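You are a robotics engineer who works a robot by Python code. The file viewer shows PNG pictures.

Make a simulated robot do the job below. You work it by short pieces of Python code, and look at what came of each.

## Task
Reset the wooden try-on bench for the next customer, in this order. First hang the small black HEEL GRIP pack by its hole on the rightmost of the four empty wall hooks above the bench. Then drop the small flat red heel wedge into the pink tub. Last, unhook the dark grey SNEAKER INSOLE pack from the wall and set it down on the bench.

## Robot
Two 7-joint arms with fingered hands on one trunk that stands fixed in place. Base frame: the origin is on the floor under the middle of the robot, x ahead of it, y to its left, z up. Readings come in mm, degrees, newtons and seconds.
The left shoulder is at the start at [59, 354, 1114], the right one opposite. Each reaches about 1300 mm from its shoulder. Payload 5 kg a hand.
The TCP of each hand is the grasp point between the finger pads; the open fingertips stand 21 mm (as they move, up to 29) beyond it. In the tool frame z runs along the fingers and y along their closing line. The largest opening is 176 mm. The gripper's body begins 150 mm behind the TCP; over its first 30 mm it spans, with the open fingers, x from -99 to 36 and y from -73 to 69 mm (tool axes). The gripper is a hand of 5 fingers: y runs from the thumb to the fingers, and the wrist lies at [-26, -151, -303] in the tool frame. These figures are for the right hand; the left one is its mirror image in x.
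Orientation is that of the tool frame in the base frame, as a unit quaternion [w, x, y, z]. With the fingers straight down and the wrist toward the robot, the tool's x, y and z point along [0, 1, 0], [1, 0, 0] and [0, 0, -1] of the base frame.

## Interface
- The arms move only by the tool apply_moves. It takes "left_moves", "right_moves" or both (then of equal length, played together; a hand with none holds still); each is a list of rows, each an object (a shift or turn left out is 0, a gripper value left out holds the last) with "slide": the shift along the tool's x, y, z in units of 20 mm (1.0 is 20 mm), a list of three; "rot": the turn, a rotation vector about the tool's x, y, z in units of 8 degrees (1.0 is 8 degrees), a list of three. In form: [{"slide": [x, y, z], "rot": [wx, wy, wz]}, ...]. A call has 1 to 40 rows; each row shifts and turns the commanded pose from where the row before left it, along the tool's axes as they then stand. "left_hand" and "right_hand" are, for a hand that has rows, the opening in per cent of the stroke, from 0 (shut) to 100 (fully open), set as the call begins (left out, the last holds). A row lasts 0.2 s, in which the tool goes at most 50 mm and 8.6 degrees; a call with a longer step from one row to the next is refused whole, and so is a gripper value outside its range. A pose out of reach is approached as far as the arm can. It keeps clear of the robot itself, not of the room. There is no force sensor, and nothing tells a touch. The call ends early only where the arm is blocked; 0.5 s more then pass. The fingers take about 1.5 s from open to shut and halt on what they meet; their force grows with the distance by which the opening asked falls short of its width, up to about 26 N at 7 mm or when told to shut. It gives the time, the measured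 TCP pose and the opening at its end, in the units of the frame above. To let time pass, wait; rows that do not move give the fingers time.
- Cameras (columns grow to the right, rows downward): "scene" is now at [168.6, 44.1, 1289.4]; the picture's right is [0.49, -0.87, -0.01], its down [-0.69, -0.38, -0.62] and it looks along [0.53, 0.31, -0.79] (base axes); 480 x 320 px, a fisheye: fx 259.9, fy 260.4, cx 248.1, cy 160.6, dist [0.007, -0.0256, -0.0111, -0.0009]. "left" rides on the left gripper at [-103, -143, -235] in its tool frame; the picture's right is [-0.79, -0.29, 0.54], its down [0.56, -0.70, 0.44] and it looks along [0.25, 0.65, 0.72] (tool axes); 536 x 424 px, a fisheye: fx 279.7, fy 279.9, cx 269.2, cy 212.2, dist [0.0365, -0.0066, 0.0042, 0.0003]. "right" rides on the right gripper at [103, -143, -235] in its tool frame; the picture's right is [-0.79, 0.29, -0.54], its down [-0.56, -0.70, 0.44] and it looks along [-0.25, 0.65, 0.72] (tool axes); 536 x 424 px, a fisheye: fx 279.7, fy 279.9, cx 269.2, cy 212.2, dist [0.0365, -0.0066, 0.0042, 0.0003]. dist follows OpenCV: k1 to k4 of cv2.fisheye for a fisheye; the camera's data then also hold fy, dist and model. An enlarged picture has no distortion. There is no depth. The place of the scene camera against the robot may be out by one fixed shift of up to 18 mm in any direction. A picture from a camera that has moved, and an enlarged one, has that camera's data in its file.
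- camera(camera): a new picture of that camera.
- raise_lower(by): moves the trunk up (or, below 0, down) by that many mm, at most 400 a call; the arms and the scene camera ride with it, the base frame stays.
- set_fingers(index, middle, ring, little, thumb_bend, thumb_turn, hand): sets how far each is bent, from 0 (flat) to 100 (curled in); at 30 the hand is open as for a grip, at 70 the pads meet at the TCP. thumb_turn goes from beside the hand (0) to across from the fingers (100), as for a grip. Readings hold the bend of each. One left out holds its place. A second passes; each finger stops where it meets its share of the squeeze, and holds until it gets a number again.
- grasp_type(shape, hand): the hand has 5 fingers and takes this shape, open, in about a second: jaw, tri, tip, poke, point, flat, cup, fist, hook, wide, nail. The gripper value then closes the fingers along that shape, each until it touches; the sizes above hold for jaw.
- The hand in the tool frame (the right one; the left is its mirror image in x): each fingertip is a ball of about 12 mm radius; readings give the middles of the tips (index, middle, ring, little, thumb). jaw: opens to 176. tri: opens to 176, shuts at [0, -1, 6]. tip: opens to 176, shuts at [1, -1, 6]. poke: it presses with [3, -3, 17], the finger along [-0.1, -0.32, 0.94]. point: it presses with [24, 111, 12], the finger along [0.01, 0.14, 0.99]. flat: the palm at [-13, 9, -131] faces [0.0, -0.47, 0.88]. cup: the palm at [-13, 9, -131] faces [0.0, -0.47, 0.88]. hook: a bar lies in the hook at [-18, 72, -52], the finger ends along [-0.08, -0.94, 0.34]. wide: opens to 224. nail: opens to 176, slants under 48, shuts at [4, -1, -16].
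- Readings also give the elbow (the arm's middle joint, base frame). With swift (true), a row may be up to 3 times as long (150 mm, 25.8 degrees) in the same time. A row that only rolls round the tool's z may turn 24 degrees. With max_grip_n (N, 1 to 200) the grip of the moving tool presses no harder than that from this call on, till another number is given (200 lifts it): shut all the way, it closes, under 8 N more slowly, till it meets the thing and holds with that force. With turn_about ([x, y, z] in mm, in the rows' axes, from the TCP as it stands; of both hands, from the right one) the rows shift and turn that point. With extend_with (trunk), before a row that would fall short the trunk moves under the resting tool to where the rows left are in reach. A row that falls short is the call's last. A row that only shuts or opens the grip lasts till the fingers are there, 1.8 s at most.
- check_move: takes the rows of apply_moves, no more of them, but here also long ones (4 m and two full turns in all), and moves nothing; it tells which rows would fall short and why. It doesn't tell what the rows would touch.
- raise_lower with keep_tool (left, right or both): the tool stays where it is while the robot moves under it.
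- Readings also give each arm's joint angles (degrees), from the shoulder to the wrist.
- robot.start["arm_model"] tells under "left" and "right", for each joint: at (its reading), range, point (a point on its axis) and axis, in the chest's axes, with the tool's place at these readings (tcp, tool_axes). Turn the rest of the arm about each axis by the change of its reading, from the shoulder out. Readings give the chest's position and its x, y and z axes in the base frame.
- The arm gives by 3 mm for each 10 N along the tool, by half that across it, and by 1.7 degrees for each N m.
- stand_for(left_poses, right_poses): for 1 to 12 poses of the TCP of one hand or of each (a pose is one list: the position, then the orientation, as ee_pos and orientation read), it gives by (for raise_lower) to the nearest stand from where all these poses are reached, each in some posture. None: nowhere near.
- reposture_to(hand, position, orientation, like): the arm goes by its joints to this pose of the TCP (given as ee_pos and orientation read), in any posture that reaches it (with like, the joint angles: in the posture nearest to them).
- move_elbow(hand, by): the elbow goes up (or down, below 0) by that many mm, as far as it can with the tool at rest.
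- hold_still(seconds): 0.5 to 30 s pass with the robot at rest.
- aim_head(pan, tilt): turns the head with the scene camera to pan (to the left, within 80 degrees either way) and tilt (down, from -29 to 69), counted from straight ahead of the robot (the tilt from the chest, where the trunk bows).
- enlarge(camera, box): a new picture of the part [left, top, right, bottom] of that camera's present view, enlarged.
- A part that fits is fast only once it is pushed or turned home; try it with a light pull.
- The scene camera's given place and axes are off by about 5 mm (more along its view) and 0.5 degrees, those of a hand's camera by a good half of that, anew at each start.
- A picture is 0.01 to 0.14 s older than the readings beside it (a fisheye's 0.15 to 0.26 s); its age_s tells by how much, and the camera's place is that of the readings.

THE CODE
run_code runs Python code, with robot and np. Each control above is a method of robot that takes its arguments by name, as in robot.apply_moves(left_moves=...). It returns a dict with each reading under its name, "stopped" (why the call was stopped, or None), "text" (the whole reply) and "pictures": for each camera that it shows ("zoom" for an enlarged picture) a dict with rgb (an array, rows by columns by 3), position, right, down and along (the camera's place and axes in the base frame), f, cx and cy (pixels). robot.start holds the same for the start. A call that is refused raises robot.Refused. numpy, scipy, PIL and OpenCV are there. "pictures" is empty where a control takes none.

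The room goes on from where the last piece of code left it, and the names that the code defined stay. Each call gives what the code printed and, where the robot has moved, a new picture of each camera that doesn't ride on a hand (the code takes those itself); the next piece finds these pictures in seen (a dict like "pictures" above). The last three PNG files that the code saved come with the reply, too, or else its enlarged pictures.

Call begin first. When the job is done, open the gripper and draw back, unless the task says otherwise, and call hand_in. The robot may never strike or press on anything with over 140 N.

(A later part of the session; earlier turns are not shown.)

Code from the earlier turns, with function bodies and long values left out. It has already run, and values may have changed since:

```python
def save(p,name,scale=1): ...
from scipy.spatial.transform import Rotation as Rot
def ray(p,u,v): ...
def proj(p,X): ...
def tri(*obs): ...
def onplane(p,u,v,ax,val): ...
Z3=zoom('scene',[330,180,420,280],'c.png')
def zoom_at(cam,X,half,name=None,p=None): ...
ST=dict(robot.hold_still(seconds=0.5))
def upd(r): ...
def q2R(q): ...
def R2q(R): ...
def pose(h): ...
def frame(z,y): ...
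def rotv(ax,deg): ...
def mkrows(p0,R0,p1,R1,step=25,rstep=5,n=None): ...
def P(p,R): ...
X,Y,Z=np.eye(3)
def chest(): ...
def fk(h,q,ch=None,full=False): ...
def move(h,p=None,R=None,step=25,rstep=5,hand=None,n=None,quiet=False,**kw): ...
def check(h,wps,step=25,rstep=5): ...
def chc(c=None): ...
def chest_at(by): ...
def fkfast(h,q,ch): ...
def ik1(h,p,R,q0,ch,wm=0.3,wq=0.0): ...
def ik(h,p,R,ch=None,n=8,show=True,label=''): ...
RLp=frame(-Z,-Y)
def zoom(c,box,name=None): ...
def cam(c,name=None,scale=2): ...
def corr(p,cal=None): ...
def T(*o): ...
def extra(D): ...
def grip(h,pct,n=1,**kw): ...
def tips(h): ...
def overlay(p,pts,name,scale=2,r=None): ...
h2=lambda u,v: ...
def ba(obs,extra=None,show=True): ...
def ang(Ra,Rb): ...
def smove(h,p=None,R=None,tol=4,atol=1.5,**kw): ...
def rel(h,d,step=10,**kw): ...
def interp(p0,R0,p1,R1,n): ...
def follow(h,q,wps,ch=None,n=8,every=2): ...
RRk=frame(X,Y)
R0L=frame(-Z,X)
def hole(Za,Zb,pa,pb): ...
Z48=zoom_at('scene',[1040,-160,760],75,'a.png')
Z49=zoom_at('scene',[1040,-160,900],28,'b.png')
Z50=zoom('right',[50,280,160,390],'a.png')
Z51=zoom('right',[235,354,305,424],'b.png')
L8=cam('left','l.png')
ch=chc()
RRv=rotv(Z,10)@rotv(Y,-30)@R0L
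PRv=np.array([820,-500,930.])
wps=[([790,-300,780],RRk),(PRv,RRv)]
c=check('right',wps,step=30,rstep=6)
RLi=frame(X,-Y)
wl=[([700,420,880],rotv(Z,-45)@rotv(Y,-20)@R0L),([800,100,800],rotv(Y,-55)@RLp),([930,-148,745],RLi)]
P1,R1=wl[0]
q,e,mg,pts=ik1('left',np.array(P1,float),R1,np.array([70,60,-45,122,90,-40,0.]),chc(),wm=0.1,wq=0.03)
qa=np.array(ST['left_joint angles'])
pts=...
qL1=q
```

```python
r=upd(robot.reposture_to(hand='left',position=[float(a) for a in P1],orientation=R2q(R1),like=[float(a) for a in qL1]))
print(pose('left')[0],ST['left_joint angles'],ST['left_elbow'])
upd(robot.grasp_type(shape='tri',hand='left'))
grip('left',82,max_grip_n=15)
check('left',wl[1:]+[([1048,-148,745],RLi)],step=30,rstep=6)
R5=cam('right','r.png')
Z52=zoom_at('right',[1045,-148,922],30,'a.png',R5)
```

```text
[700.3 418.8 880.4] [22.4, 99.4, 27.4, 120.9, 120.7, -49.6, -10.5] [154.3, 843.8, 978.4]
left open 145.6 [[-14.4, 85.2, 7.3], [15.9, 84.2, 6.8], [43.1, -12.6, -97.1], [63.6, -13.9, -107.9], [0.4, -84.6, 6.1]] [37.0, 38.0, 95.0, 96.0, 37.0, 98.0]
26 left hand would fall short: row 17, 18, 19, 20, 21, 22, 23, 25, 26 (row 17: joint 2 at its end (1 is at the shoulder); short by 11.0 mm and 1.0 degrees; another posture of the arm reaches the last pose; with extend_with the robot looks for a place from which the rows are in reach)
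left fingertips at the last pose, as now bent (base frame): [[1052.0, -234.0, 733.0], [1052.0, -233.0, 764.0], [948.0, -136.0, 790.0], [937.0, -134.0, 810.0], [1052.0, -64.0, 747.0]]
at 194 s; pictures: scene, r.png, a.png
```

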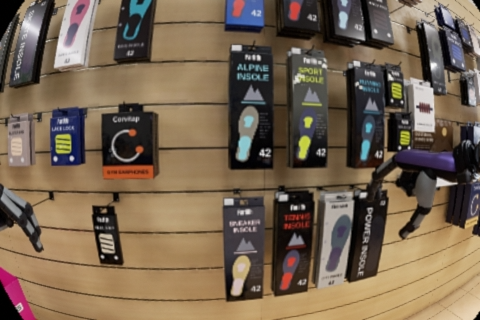

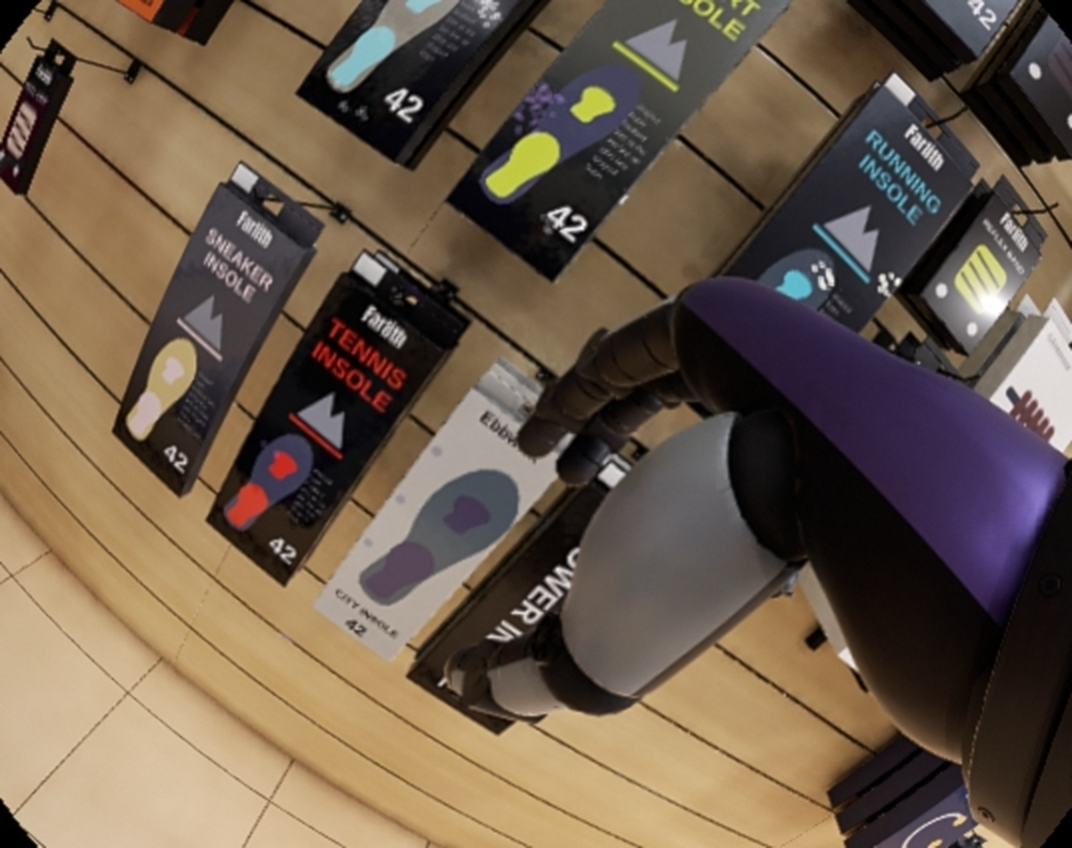

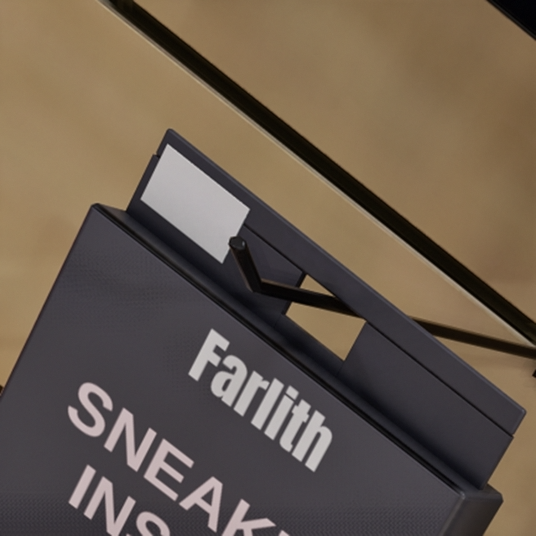

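```python
print(ST['chest position'],ST['trunk travel left (down, up)'],pose('right')[0])
r=upd(robot.move_elbow(hand='left',by=-200));print(pose('left')[0],ST['left_joint angles'],ST['left_elbow'],ST['chest position'])
check('left',wl[1:]+[([1048,-148,745],RLi)],step=30,rstep=6)
for k,o in {'tip':[(Z51,326,356),(Z49,212,164),(Z52,237,243)],'bend':[(Z51,250,335),(Z49,206,179),(Z52,255,286)],'body tl':[(Z51,251,101),(Z49,53,207),(Z52,93,203)],'body tr':[(Z49,339,198),(Z52,467,492)],'tab tl':[(Z51,295,140),(Z49,55,137),(Z52,167,128)],'hole tl':[(Z51,237,293),(Z49,170,150),(Z52,305,272)],'hole tr':[(Z51,220,371),(Z49,218,148),(Z52,366,320)],'hole br':[(Z49,218,179),(Z52,345,361)]}.items(): print(k,T(*o))
print(onplane(corr(Z52),502,497,1,-211),onplane(corr(Z52),467,492,1,-211),onplane(corr(Z52),536,350,1,-148))
```

```text
[115.4, -0.7, 887.6] [-47.0, 754.0] [ 816.6 -498.8  929.1]
[699.4 420.1 880.8] [-4.5, 95.2, 56.9, 121.1, 115.9, -54.3, -7.5] [173.8, 846.3, 942.0] [114.7, 0.3, 890.1]
26 left hand would fall short: row 17, 18, 19, 20, 21, 22, 23, 25, 26 (row 17: joint 2 at its end (1 is at the shoulder); short by 13.0 mm and 1.0 degrees; another posture of the arm reaches the last pose; with extend_with the robot looks for a place from which the rows are in reach)
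left fingertips at the last pose, as now bent (base frame): [[1053.0, -235.0, 732.0], [1053.0, -234.0, 763.0], [950.0, -137.0, 790.0], [938.0, -135.0, 810.0], [1052.0, -64.0, 747.0]]
tip (array([1007.7, -148.3,  937. ]), [1.5, 2.4, 1.3])
bend (array([1028.6, -147.9,  923.5]), [2.7, 1.2, 2.8])
body tl (array([1046. ,  -83.9,  909.3]), [1.1, 1.9, 1.1])
body tr (array([1049.6, -211.8,  906.6]), [3.0, 3.0])
tab tl (array([1055.9,  -86.2,  937.7]), [1.5, 2.3, 1.0])
hole tl (array([1056.4, -137.4,  929.2]), [1.3, 2.4, 1.4])
hole tr (array([1055.5, -159.3,  929.4]), [1.5, 2.6, 1.5])
hole br (array([1060. , -158.2,  913.6]), [1.6, 1.6])
[1073.8 -211.   908. ] [1052.6 -211.   908.7] [1180.  -148.   928.6]
at 199 s; pictures: scene
```

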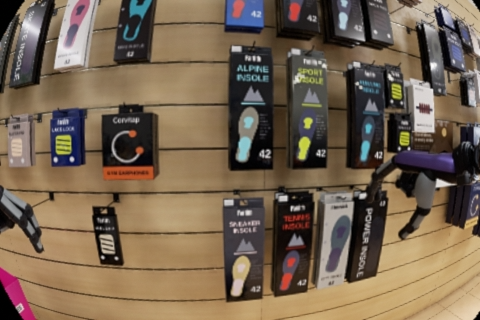

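```python
P2,R2_=np.array([780,120,800.]),wl[1][1]
q,e,mg,pts=ik1('left',P2,R2_,np.array([85,42,-50,131,51,-66,-24.]),chc(),wm=0.1,wq=0.03);print(q,e,pts[3])
qa=np.array(ST['left_joint angles'])
for t in np.linspace(0,1,7):
    p,R,pts=fkfast('left',qa+(q-qa)*t,chc());print(p,R[:,2],'elb',pts[3],'wr',pts[5])
r=upd(robot.reposture_to(hand='left',position=[float(a) for a in P2],orientation=R2q(R2_),like=[float(a) for a in q]))
print(pose('left')[0],ST['left_joint angles'],ST['left_elbow'],ST['chest position'])
c=check('left',wl[2:]+[([1048,-148,745],RLi)],step=30,rstep=6)
```

```text
[ 92.8  42.  -48.9 134.6  54.5 -71.9 -26.2] 0.03631773827923967 [499.8 667.9 763.3]
[695.  420.4 883.5] [ 0.2 -0.2 -0.9] elb [183.9 848.6 942. ] wr [ 540.1  611.4 1117. ]
[701.1 484.4 827.5] [ 0.3 -0.2 -0.9] elb [155.2 853.9 870.7] wr [ 521.4  648.1 1063.8]
[716.1 490.3 772.9] [ 0.4 -0.1 -0.9] elb [168.9 844.5 792.6] wr [ 525.4  643.5 1007.7]
[743.2 440.1 737.3] [ 0.4 -0.1 -0.9] elb [223.9 820.  728.5] wr [548.  593.6 968.1]
[772.1 347.9 732.8] [ 0.5 -0.  -0.8] elb [309.6 781.1 696.2] wr [572.1 504.4 957.5]
[787.4 234.2 758.1] [ 0.7 -0.  -0.7] elb [408.4 729.6 707.1] wr [576.1 390.2 972.5]
[780. 120. 800.] [ 0.8 -0.  -0.6] elb [499.8 667.9 763.3] wr [547.2 270.7 995.1]
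[780.6 119.5 799.9] [101.2, 46.3, -58.0, 134.9, 55.6, -66.0, -21.2] [482.6, 692.0, 823.5] [115.5, 0.3, 890.5]
15 every row is in reach
left fingertips at the last pose, as now bent (base frame): [[1054.0, -232.0, 730.0], [1054.0, -231.0, 761.0], [951.0, -135.0, 788.0], [939.0, -133.0, 808.0], [1053.0, -61.0, 745.0]]
at 208 s; pictures: scene
```

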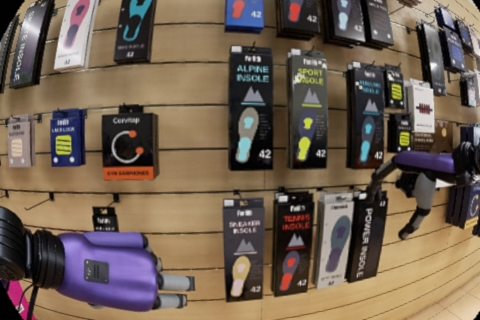

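```python
smove('left',[930,-148,745],RLi,step=25,tol=8,atol=2)
smove('left',[985,-148,745],RLi,step=15,tol=6,atol=2)
upd(robot.hold_still(seconds=0.5))
print(tips('left'))
ins=[[1045,-83.7,567.5],[1045,-212,567.5],[1045,-83.7,909],[1045,-212,909],[1045,-83.7,745],[1045,-212,745],[1045,-254,745],[1045,-254,567.5]]
pp=ins+[list(t)+[12] for t in tips('left')[[0,1,4]]]
L9=cam('left');overlay(L9,pp,'l.png')
Z53=zoom_at('scene',[1040,-170,745],65);overlay(Z53,pp,'a.png')
Z54=zoom_at('right',[1040,-170,745],85);overlay(Z54,pp,'b.png')
```

```text
left at [ 931.5 -148.3  745.6] err [ 1.5 -0.3  0.6] ang 0.7 open 146.0 q [ 84.7  14.4 -73.4 108.6 -11.9 -52.  -20.5] elbow [555.6, 443.5, 668.0]
left at [ 983.6 -148.   746.8] err [-1.4  0.   1.8] ang 0.5 open 146.0 q [ 85.4  14.3 -72.8 101.2 -11.  -43.9 -19.8] elbow [558.8, 441.6, 687.2]
[[ 990.2 -232.9  731.8]
 [ 989.9 -231.9  761.8]
 [ 887.4 -134.4  788.7]
 [ 875.9 -132.8  809.8]
 [ 990.2  -62.   746.2]]
at 213 s; pictures: scene, l.png, a.png, b.png
```

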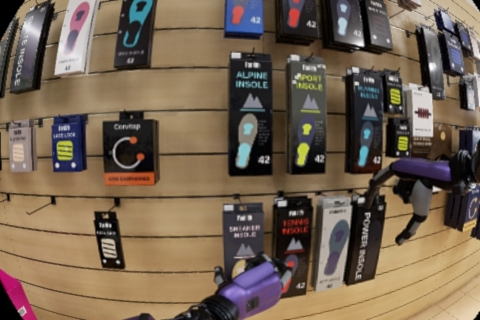

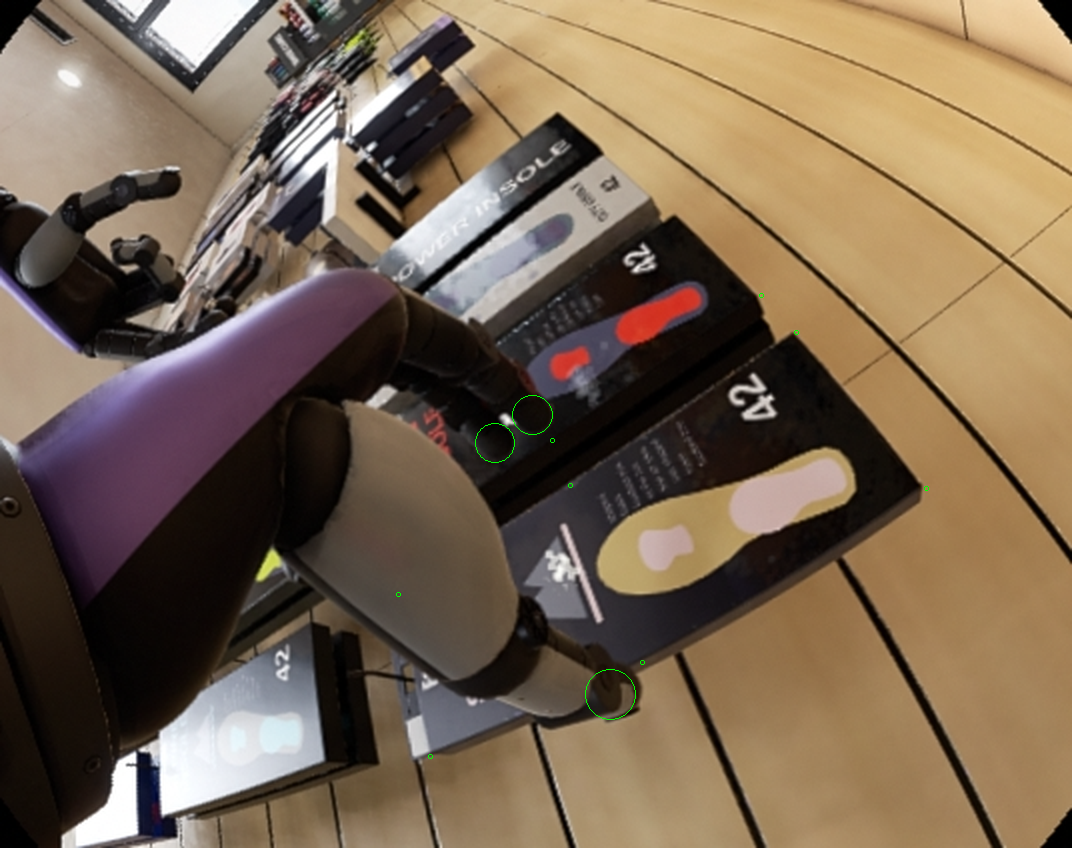

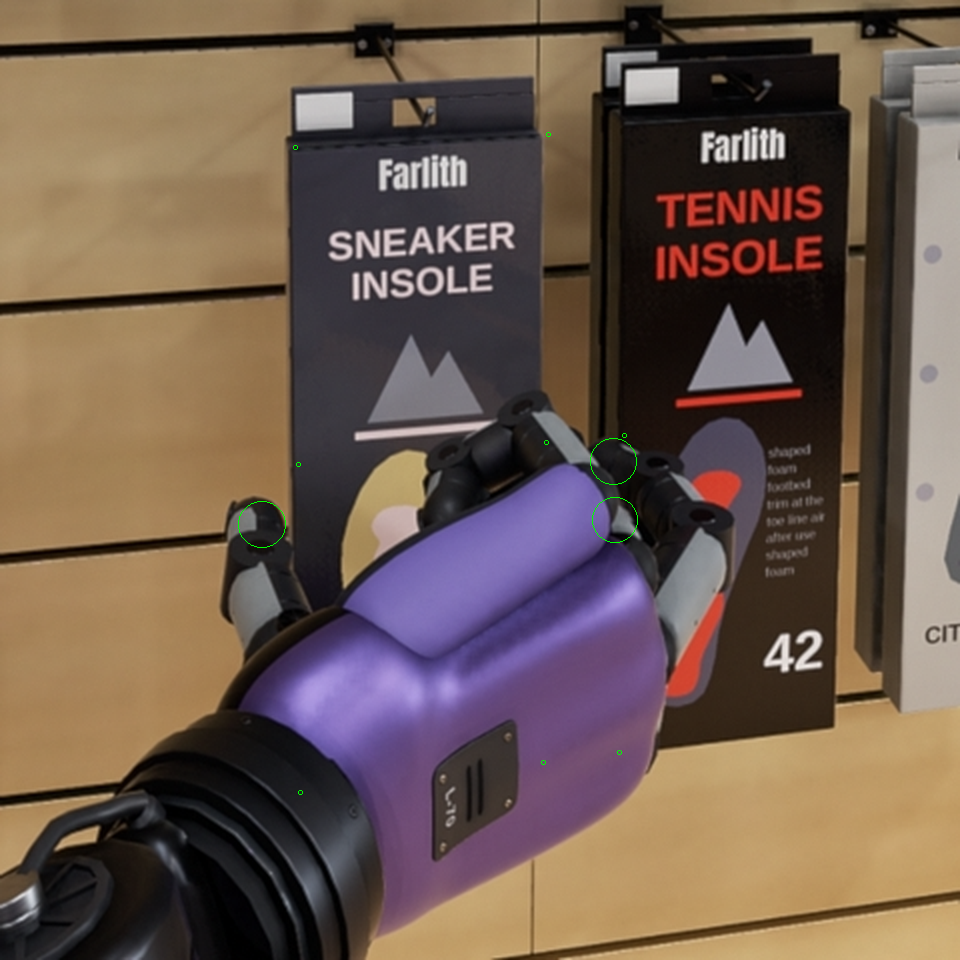

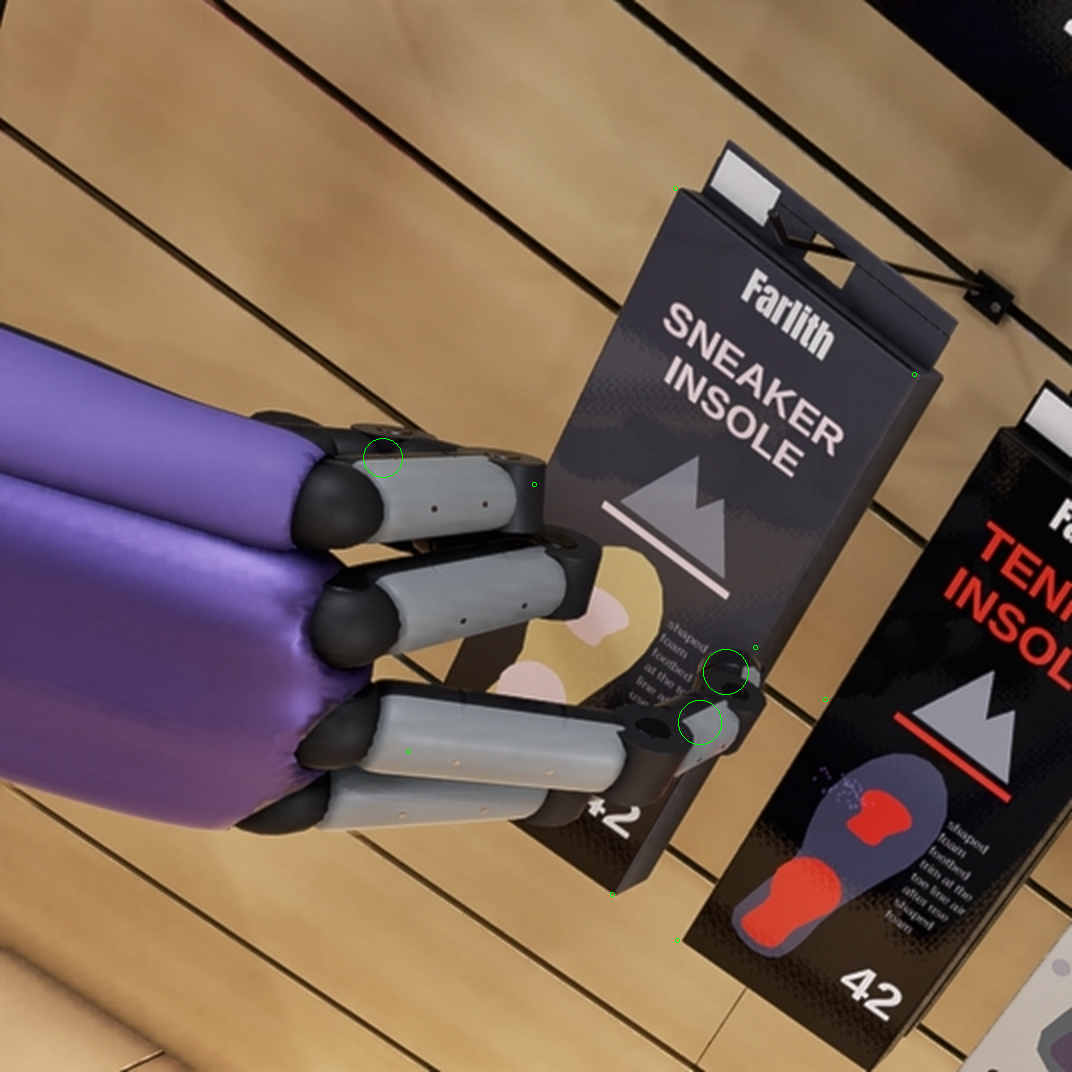

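```python
p,R=pose('left')
rel('left',np.array([1028,-145.5,745])-p,step=10)
upd(robot.hold_still(seconds=0.5));print(tips('left')[[0,1,4]])
Z55=zoom('left',[220,180,400,380],'a.png')
Z56=zoom_at('right',[1050,-215,745],40,'b.png')
Z57=zoom_at('scene',[1045,-160,750],40,'c.png')
```

```text
left at [1026.3 -146.3  743.2] err [-1.7 -0.8 -1.8] ang 0.1 open 146.0 q [ 85.5  13.4 -72.5  94.5 -11.1 -38.3 -18.9] elbow [557.2, 435.9, 698.6]
[[1035.  -232.3  728.9]
 [1034.7 -231.3  758.9]
 [1035.   -61.4  743.3]]
at 215 s; pictures: scene, a.png, b.png, c.png
```

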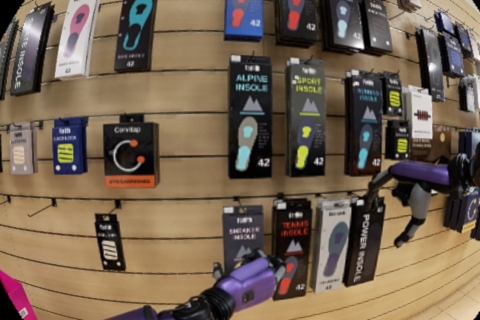

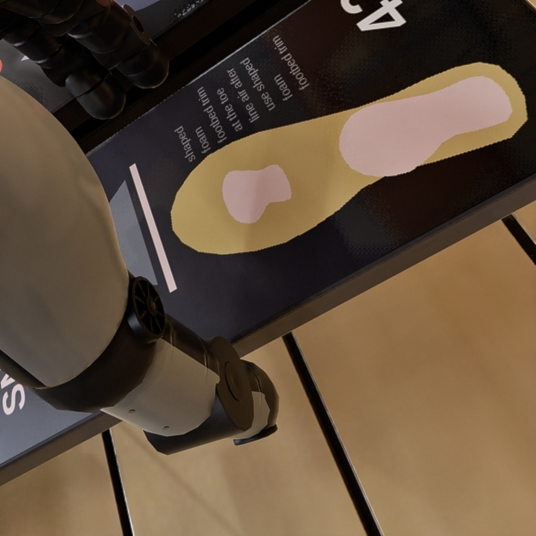

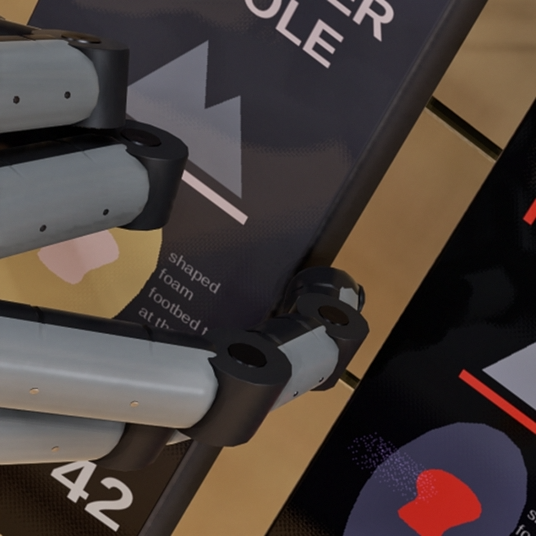

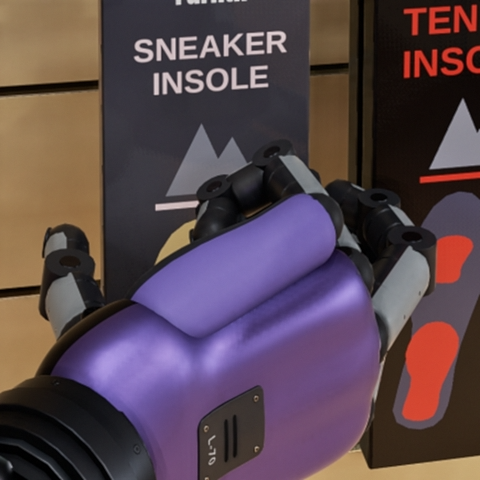

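```python
print(onplane(corr(Z55),535,172,1,-83.5),onplane(corr(Z55),535,200,1,-83.5),onplane(corr(Z55),300,303,1,-83.5),onplane(corr(Z55),300,328,1,-83.5))
print(onplane(corr(Z56),452,0,1,-211.5),onplane(corr(Z56),488,0,1,-211.5),onplane(corr(Z55),308,0,0,1047))
p,R=pose('left')
rel('left',[1051-p[0],1.0,0],step=6)
upd(robot.hold_still(seconds=0.5));print(tips('left')[[0,1,4]])
Z55=zoom('left',[220,180,400,380],'a.png')
Z56=zoom_at('right',[1050,-215,745],40,'b.png')
Z57=zoom_at('scene',[1045,-160,750],40,'c.png')
```

```text
[1032.8  -83.5  611.5] [1059.1  -83.5  614.5] [1036.2  -83.5  707.1] [1063.   -83.5  718.8]
[1049.8 -211.5  880.4] [1074.5 -211.5  880.3] [1047.  -216.3  639.5]
left at [1051.2 -145.7  743.5] err [0.2 0.4 0.1] ang 0.2 open 146.0 q [ 86.3  12.5 -72.1  90.7 -10.5 -35.6 -18.9] elbow [562.8, 430.4, 707.9]
[[1057.  -231.7  729.2]
 [1056.7 -230.7  759.2]
 [1057.   -60.8  743.6]]
at 217 s; pictures: scene, a.png, b.png, c.png
```

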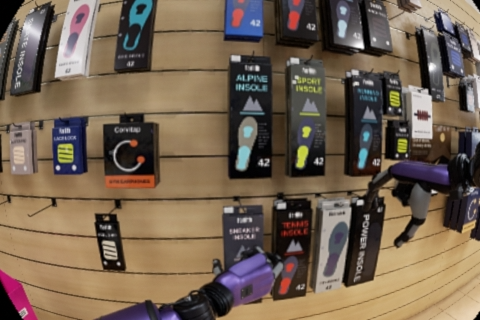

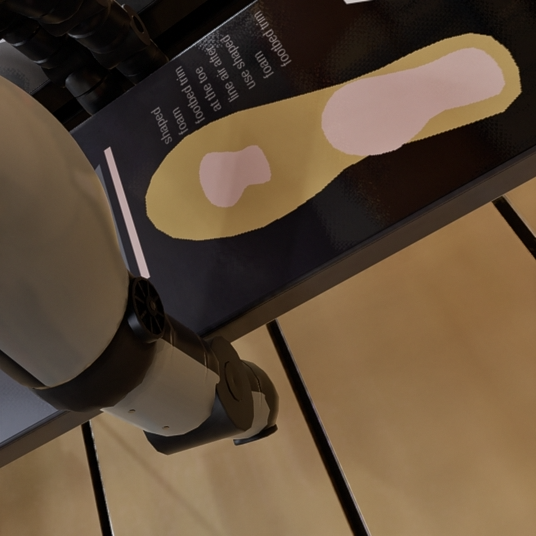

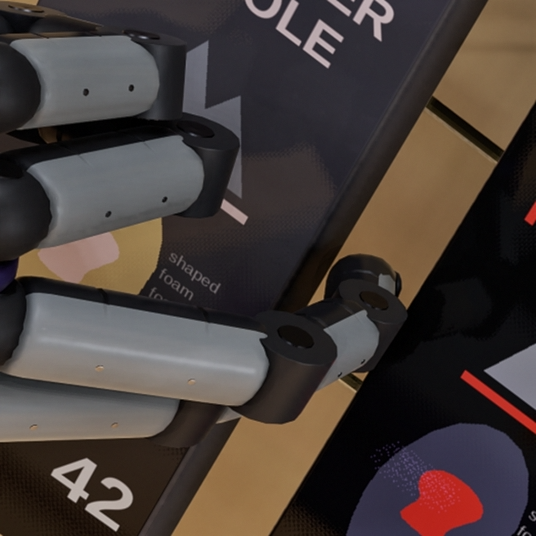

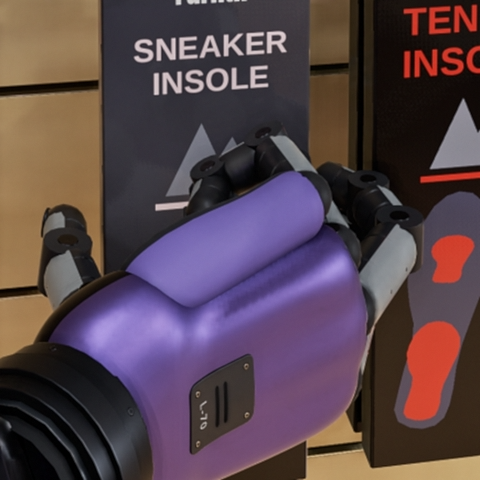

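```python
grip('left',76,max_grip_n=15)
upd(robot.hold_still(seconds=0.7));tp=tips('left');print(tp[[0,1,4]],ST['left_opening'])
pp=[list(t)+[12] for t in tp[[0,1,4]]]+[tp[4]+[0,-15,0],tp[1]+[0,13,0],tp[1]+[0,13,40],tp[4]+[0,-15,-40]]
Z55=zoom('left',[230,200,370,380]);overlay(Z55,pp,'a.png')
Z56=zoom_at('right',[1050,-215,765],28);overlay(Z56,pp,'b.png')
```

```text
left open 132.2 [[-14.8, 79.6, 7.7], [14.3, 78.9, 7.2], [43.5, -11.8, -96.3], [63.7, -15.4, -107.7], [-0.3, -80.9, 4.6]] [40.0, 40.0, 95.0, 96.0, 40.0, 99.0]
[[1057.4 -226.2  728.7]
 [1056.9 -225.5  757.8]
 [1055.9  -65.6  743.4]] 133.0
at 219 s; pictures: scene, a.png, b.png
```

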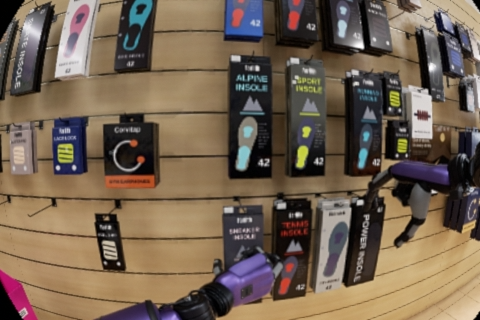

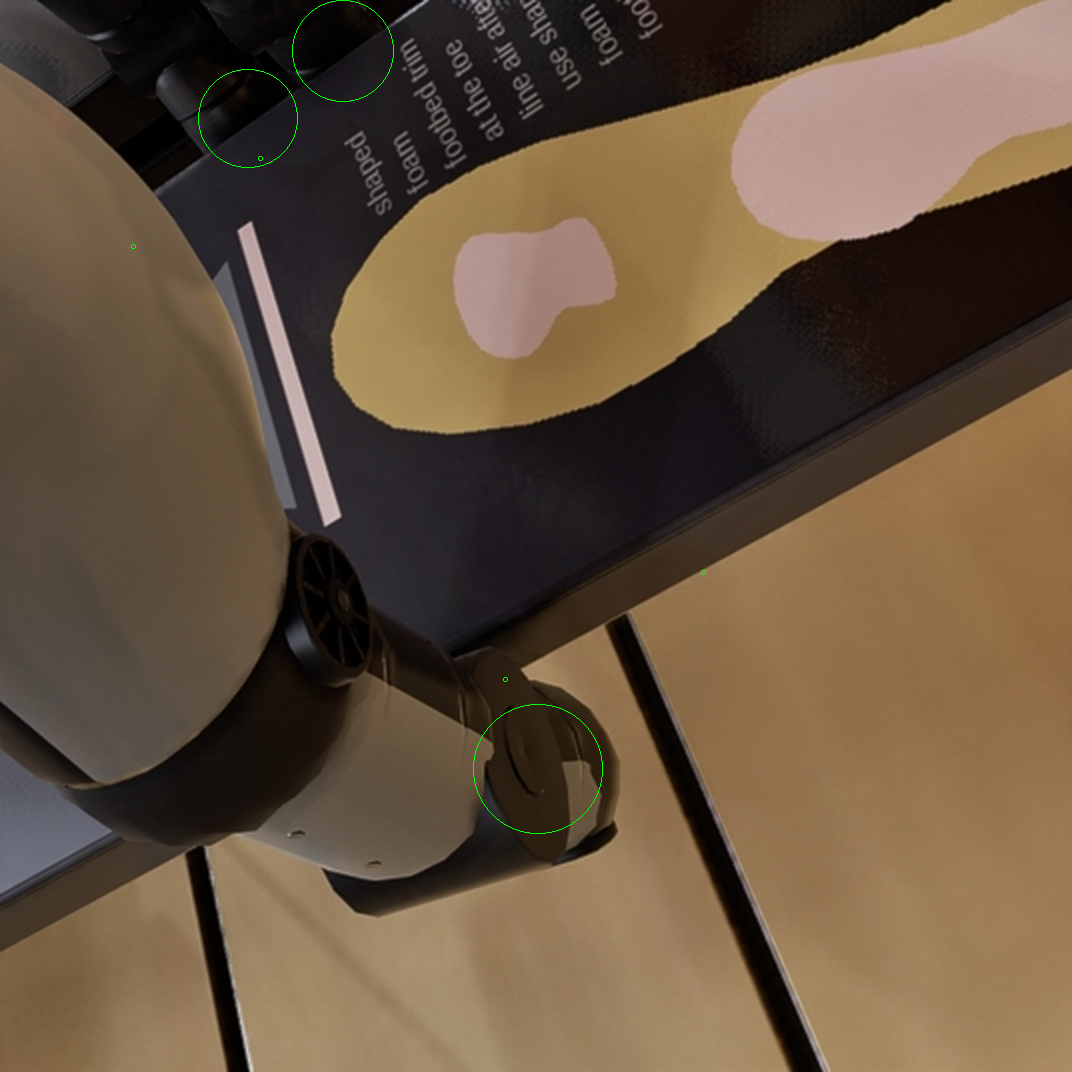

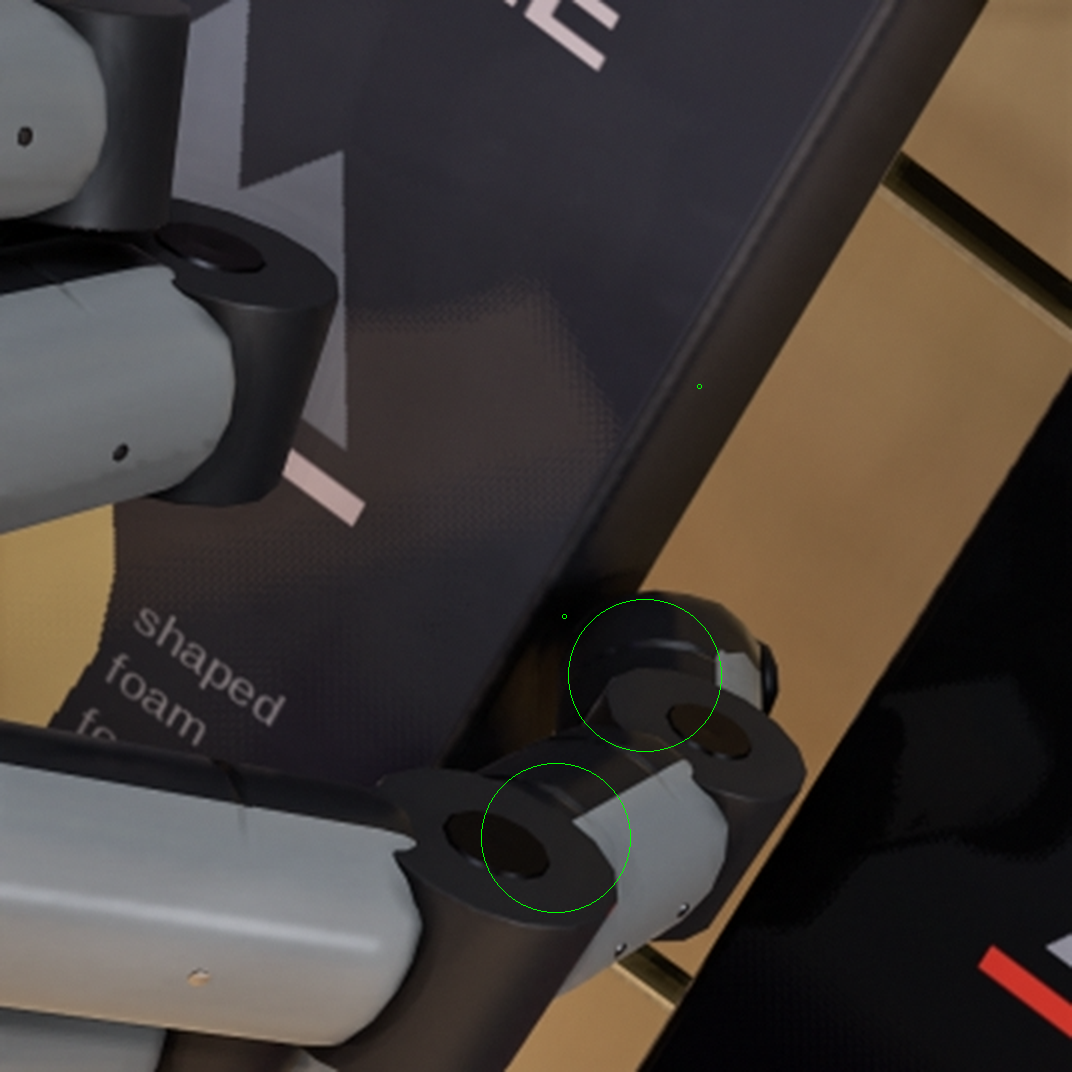

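```python
rel('left',[-3,-1.5,0],step=3)
grip('left',0,max_grip_n=15)
for i in range(3):
    upd(robot.hold_still(seconds=0.7));print(pose('left')[0],ST['left_opening'],ST['left_fingertips'][0],ST['left_fingertips'][1],ST['left_fingertips'][4])
Z55=zoom('left',[220,180,400,380],'a.png')
Z58=zoom_at('right',[1045,-148,922],25,'b.png')
Z59=zoom_at('scene',[1045,-148,922],20,'c.png')
```

```text
left at [1047.3 -147.9  743.5] err [-0.2  0.1 -0.1] ang 0.0 open 133.0 q [ 86.2  12.6 -72.1  91.2 -10.6 -35.9 -19. ] elbow [564.0, 431.0, 705.0]
left open 124.0 [[-15.2, 73.6, 6.9], [15.4, 74.9, 6.8], [43.7, -12.4, -107.4], [62.5, -12.2, -116.1], [-0.4, -75.1, 4.7]] [42.0, 42.0, 99.0, 100.0, 42.0, 99.0]
[1047.5 -147.8  743.3] 123.7 [-15.2, 73.6, 6.9] [15.4, 74.9, 6.8] [-0.4, -75.1, 4.7]
[1047.5 -147.8  743.3] 123.7 [-15.2, 73.6, 6.9] [15.4, 74.9, 6.8] [-0.4, -75.1, 4.7]
[1047.4 -147.9  743.3] 123.7 [-15.2, 73.6, 6.9] [15.4, 74.9, 6.8] [-0.4, -75.1, 4.7]
at 223 s; pictures: scene, a.png, b.png, c.png
```

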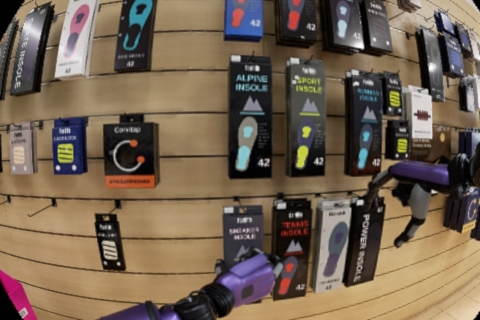

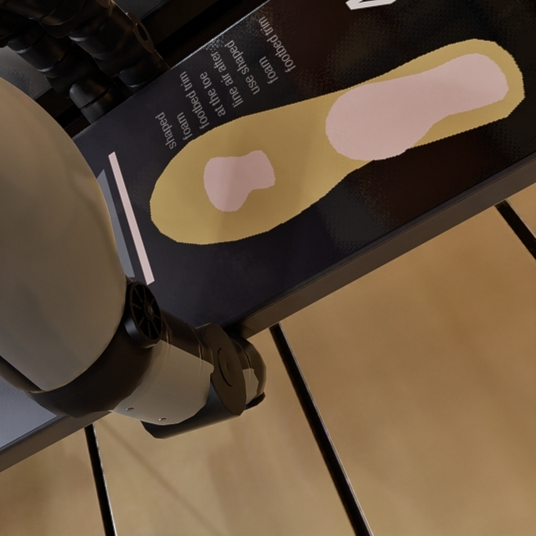

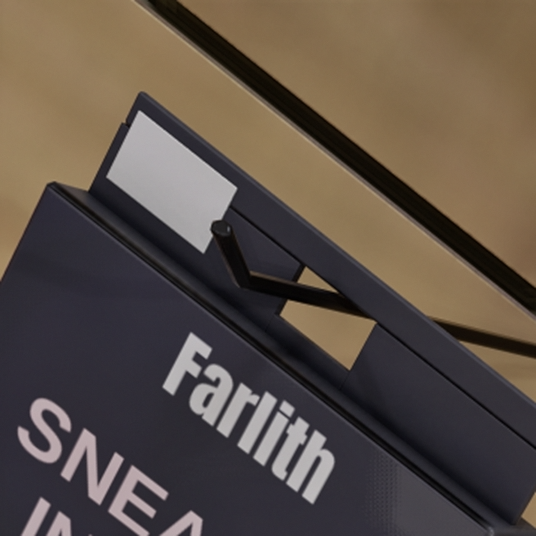

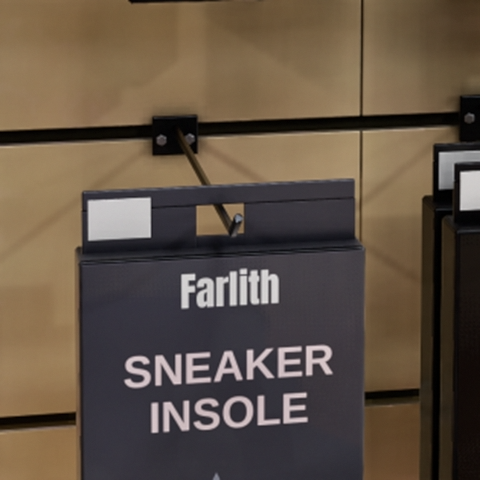

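```python
rel('left',[0,0,4],step=2)
rel('left',[-25,0,0],step=5)
upd(robot.hold_still(seconds=0.5))
Z58=zoom_at('right',[1030,-148,926],25,'b.png')
Z59=zoom_at('scene',[1030,-148,926],20,'c.png')
```

```text
left at [1048.6 -147.4  746.9] err [ 1.2  0.5 -0.4] ang 0.2 open 123.7 q [ 86.5  12.6 -72.1  91.3 -10.1 -36.  -19.1] elbow [565.2, 426.9, 709.2]
left at [1021.9 -146.3  746.5] err [-1.7  1.1 -0.4] ang 0.1 open 123.6 q [ 85.4  13.5 -72.1  95.2 -10.6 -38.7 -19.6] elbow [557.8, 438.4, 697.5]
at 226 s; pictures: scene, b.png, c.png
```

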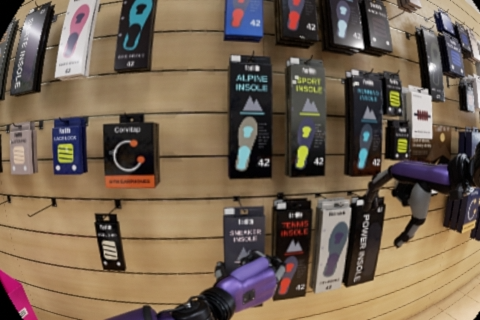

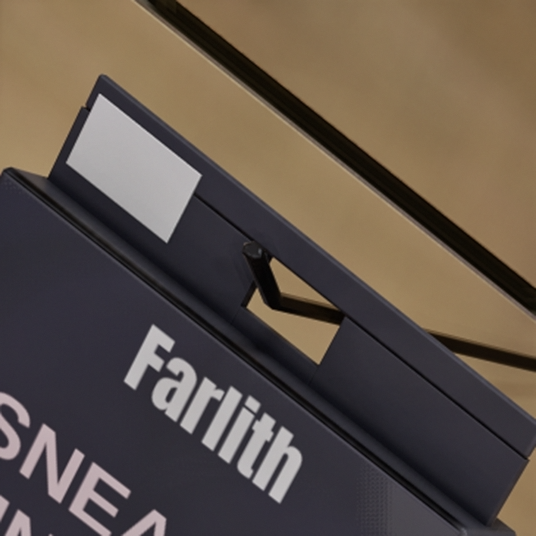

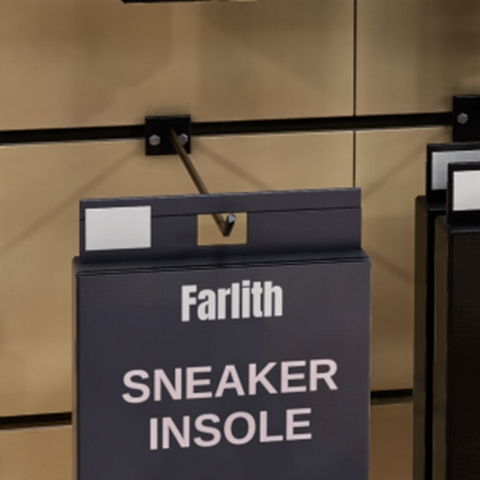

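```python
hs=[T((Z58,*a),(Z59,*b))[0] for a,b in zip([(273,256),(345,315),(319,364),(246,305)],[(197,214),(247,212),(247,243),(197,245)])]
hc=np.mean(hs,0);tp=T((Z58,252,249),(Z59,231,218))[0];bd=T((Z58,273,303),(Z59,226,233))[0]
print(hc,hs,tp,bd)
d=tp-hc;print(d)
assert -35<d[0]<-15 and 6<d[2]<20 and abs(d[1])<5
rel('left',(bd-hc)*[1,1,0]+[0,0,max(bd[2]-hc[2],0)+0.5],step=4)
rel('left',(tp-bd)*[1,0,1]-[0,0,1],step=4)
upd(robot.hold_still(seconds=0.5))
Z58=zoom_at('right',[1015,-148,932],25,'b.png')
Z59=zoom_at('scene',[1015,-148,932],20,'c.png')
```

```text
[1036.4 -145.7  923.3] [array([1037.4, -134.8,  930. ]), array([1035.7, -156.6,  930.2]), array([1035.6, -156.6,  916.5]), array([1036.9, -134.7,  916.4])] [1013.  -145.7  934.9] [1027.5 -145.9  923.9]
[-23.4   0.   11.6]
left at [1011.7 -147.2  748.3] err [-1.2 -0.5  0.5] ang 0.0 open 123.6 q [ 85.1  13.6 -72.2  96.6 -10.6 -40.  -19.8] elbow [560.0, 436.3, 697.9]
left at [ 998.3 -146.6  757.9] err [ 1.1  0.6 -0.4] ang 0.1 open 123.6 q [ 86.1  14.2 -73.   99.  -10.  -42.1 -19.2] elbow [560.5, 443.8, 706.0]
at 229 s; pictures: scene, b.png, c.png
```

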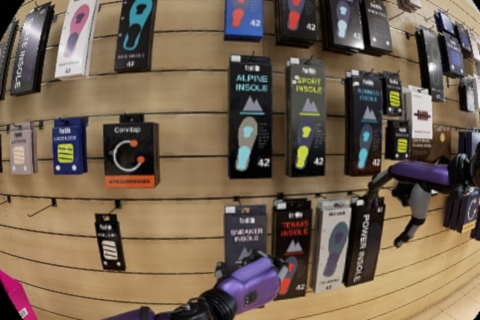

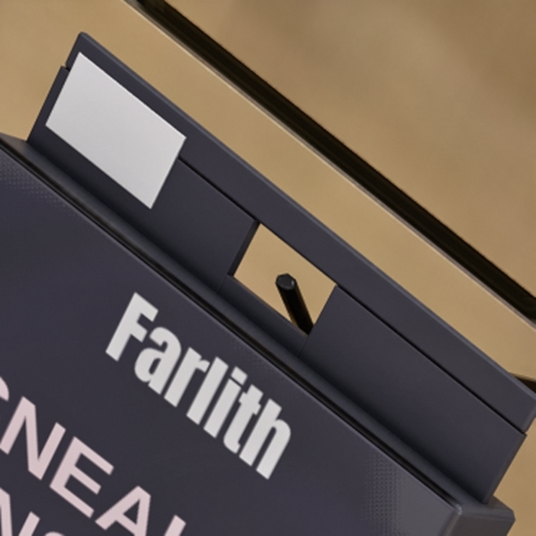

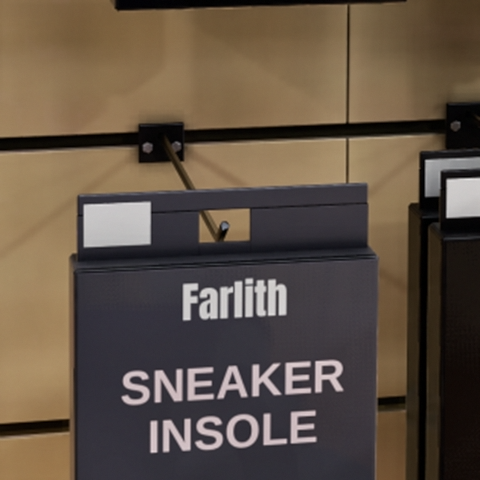

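```python
rel('left',[-25,0,0.5],step=5)
Z58=zoom_at('right',[1005,-148,932],30,'b.png')
smove('left',[860,-140,760],RLi,step=15,tol=6)
print(ST['left_opening'])
wl=[([790,80,740],rotv(Y,-55)@RLp),([763,330,660],rotv(Y,-15)@RLp),([763,470,600],RLp),([763,470,470],RLp)]
follow('left',ST['left_joint angles'],wl,n=6)
c=check('left',wl,step=30,rstep=6)
Z60=zoom('left',[220,180,400,380],'a.png')
```

```text
left at [ 973.3 -146.3  758.3] err [ 0.   0.2 -0.1] ang 0.0 open 123.2 q [ 85.1  14.7 -73.1 102.6 -10.5 -45.  -19.7] elbow [556.8, 446.8, 700.0]
left at [ 860.5 -139.   759.4] err [ 0.5  1.  -0.6] ang 0.1 open 123.2 q [ 80.7  15.6 -74.4 117.  -13.9 -57.7 -21.5] elbow [539.9, 452.4, 665.6]
123.2
[834 -68 756] q [ 83  24 -70 126   4 -63 -22] e 0 mg 18 elb [540 520 693] wr [543  83 842]
[812   6 748] q [ 86  32 -66 131  23 -65 -21] e 0 mg 13 elb [524 590 731] wr [545 157 892]
[790  80 740] q [ 89  41 -61 133  43 -64 -22] e 0 mg 11 elb [493 658 770] wr [557 231 935]
[781 163 713] q [ 90  51 -57 129  65 -62 -29] e 0 mg 15 elb [443 719 797] wr [599 314 957]
[772 247 687] q [ 89  57 -54 122  85 -65 -40] e 0 mg 22 elb [402 755 811] wr [651 397 966]
[763 330 660] q [ 88  60 -53 111 100 -72 -49] e 0 mg 33 elb [380 771 817] wr [710 481 959]
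[763 377 640] q [ 87  62 -53 106 105 -76 -54] e 0 mg 38 elb [368 778 817] wr [736 527 943]
[763 423 620] q [ 86  62 -54  99 109 -80 -59] e 0 mg 35 elb [363 781 817] wr [763 574 924]
[763 470 600] q [ 87  62 -55  92 112 -85 -63] e 0 mg 30 elb [364 780 817] wr [789 621 903]
[763 470 557] q [ 84  62 -57  92 111 -82 -65] e 0 mg 33 elb [359 781 806] wr [789 621 859]
[763 470 513] q [ 81  62 -58  91 110 -79 -68] e 0 mg 36 elb [356 779 793] wr [789 621 816]
[763 470 470] q [ 79  61 -59  90 109 -76 -70] e 0 mg 39 elb [354 776 780] wr [789 621 773]
28 every row is in reach
left fingertips at the last pose, as now bent (base frame): [[748.0, 395.0, 465.0], [778.0, 395.0, 465.0], [806.0, 478.0, 588.0], [827.0, 480.0, 597.0], [763.0, 545.0, 468.0]]
at 233 s; pictures: scene, b.png, a.png
```

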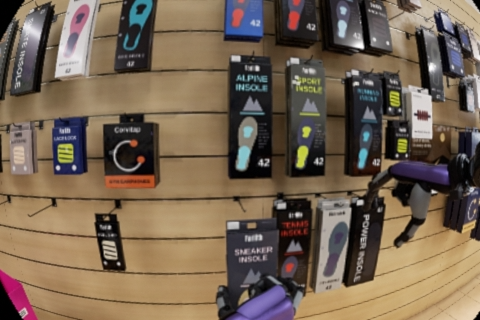

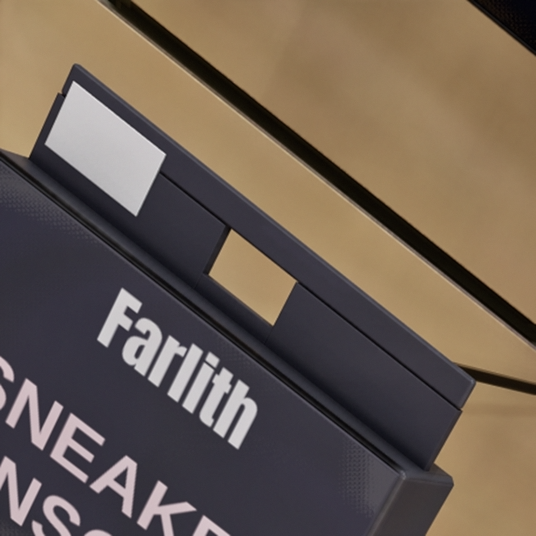

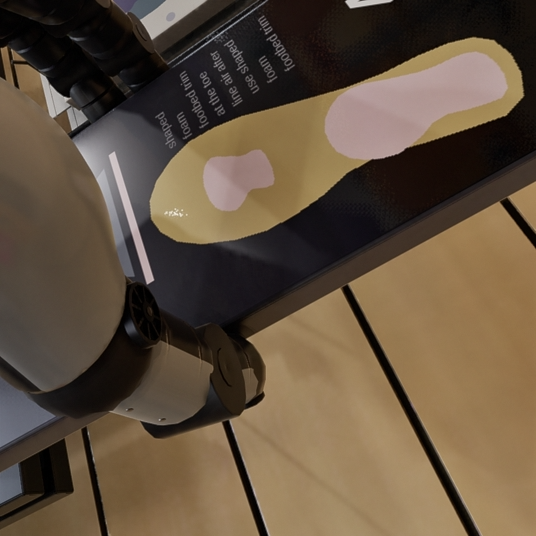

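```python
for p,R in wl[:3]:
    smove('left',p,R,step=15,rstep=3,tol=8,atol=2)
    assert ST['left_opening']>118 and ST['left_elbow'][2]>650
upd(robot.aim_head(pan=35,tilt=28))
Z61=zoom('left',[220,180,400,380],'a.png')
Z62=zoom_at('scene',[763,500,560],100,'b.png')
```

```text
left at [787.3  80.2 739.9] err [-2.7  0.2 -0.1] ang 0.2 open 123.8 q [ 89.9  41.4 -61.3 133.5  42.8 -64.5 -20.7] elbow [486.1, 660.4, 779.0]
left at [762.5 330.2 660.6] err [-0.5  0.2  0.6] ang 0.3 open 123.3 q [ 89.6  60.7 -54.7 111.8 100.8 -71.7 -47.9] elbow [370.3, 773.6, 826.2]
left at [763.8 468.3 602.7] err [ 0.8 -1.7  2.7] ang 0.4 open 122.5 q [ 87.   62.7 -55.6  93.1 111.9 -84.3 -62. ] elbow [352.7, 781.7, 824.1]
at 244 s; pictures: scene, a.png, b.png
```

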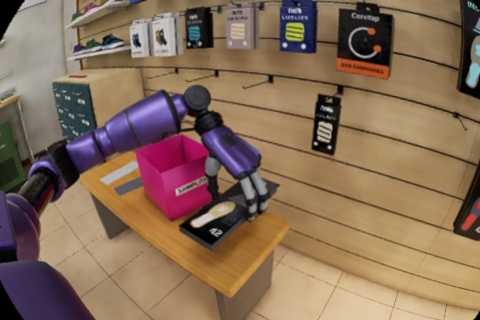

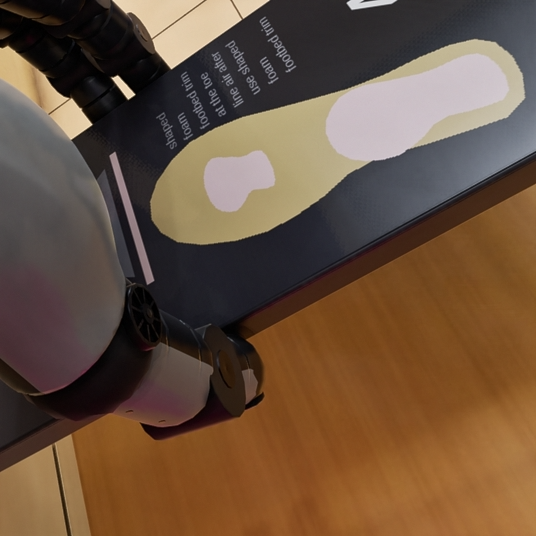

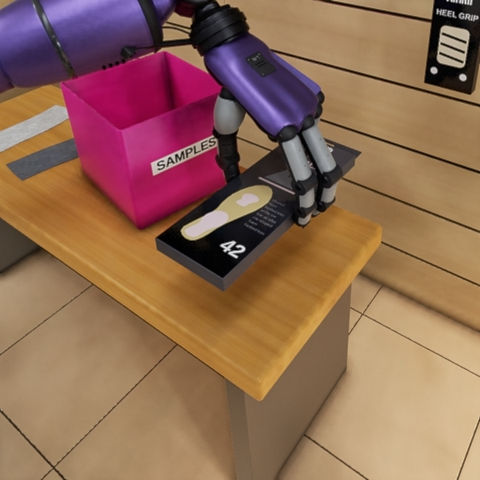

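```python
smove('left',[764,472,520],RLp,step=15,tol=6)
smove('left',[764,472,486],RLp,step=9,tol=5)
upd(robot.hold_still(seconds=0.5))
z0=pose('left')[0][2];Rs=pose('left')[1]
for i in range(1,8):
    rel('left',[0,0,-3],step=3,quiet=True);p,R=pose('left')
    print(i,p,'lag %.1f'%(p[2]-(z0-3*i)),np.degrees(Rot.from_matrix(Rs.T@R).as_rotvec()),ST['left_opening'])
    if (p[2]-(z0-3*i)>2.2 and p[2]<478) or ang(R,Rs)>0.7 or p[2]<469: break
Z61=zoom('left',[240,130,520,400],'a.png')
Z62=zoom_at('scene',[763,480,480],75,'b.png')
```

```text
left at [763.5 472.5 517.9] err [-0.5  0.5 -2.1] ang 0.4 open 122.1 q [ 81.3  62.6 -57.2  91.8 110.2 -79.2 -67. ] elbow [341.7, 782.8, 793.7]
left at [763.4 473.5 487.1] err [-0.6  1.5  1.1] ang 0.3 open 122.1 q [ 79.9  62.1 -58.6  90.6 109.8 -77.4 -69.3] elbow [347.0, 782.5, 789.7]
1 [763.8 473.  482.6] lag -1.1 [-0.1 -0.1  0. ] 122.1
2 [764.4 473.  479.5] lag -1.2 [-0.1 -0.1  0. ] 122.1
3 [764.  472.1 476.8] lag -0.9 [-0.1  0.   0. ] 122.1
4 [764.6 472.7 475. ] lag 0.3 [-0.1 -0.1  0. ] 122.1
5 [763.5 472.1 471.4] lag -0.3 [-0.  -0.1 -0. ] 122.1
6 [764.8 472.3 469.5] lag 0.8 [-0.3  0.2  0. ] 121.9
7 [764.5 472.2 469.2] lag 3.5 [-0.5  0.2  0. ] 121.8
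at 251 s; pictures: scene, a.png, b.png
```

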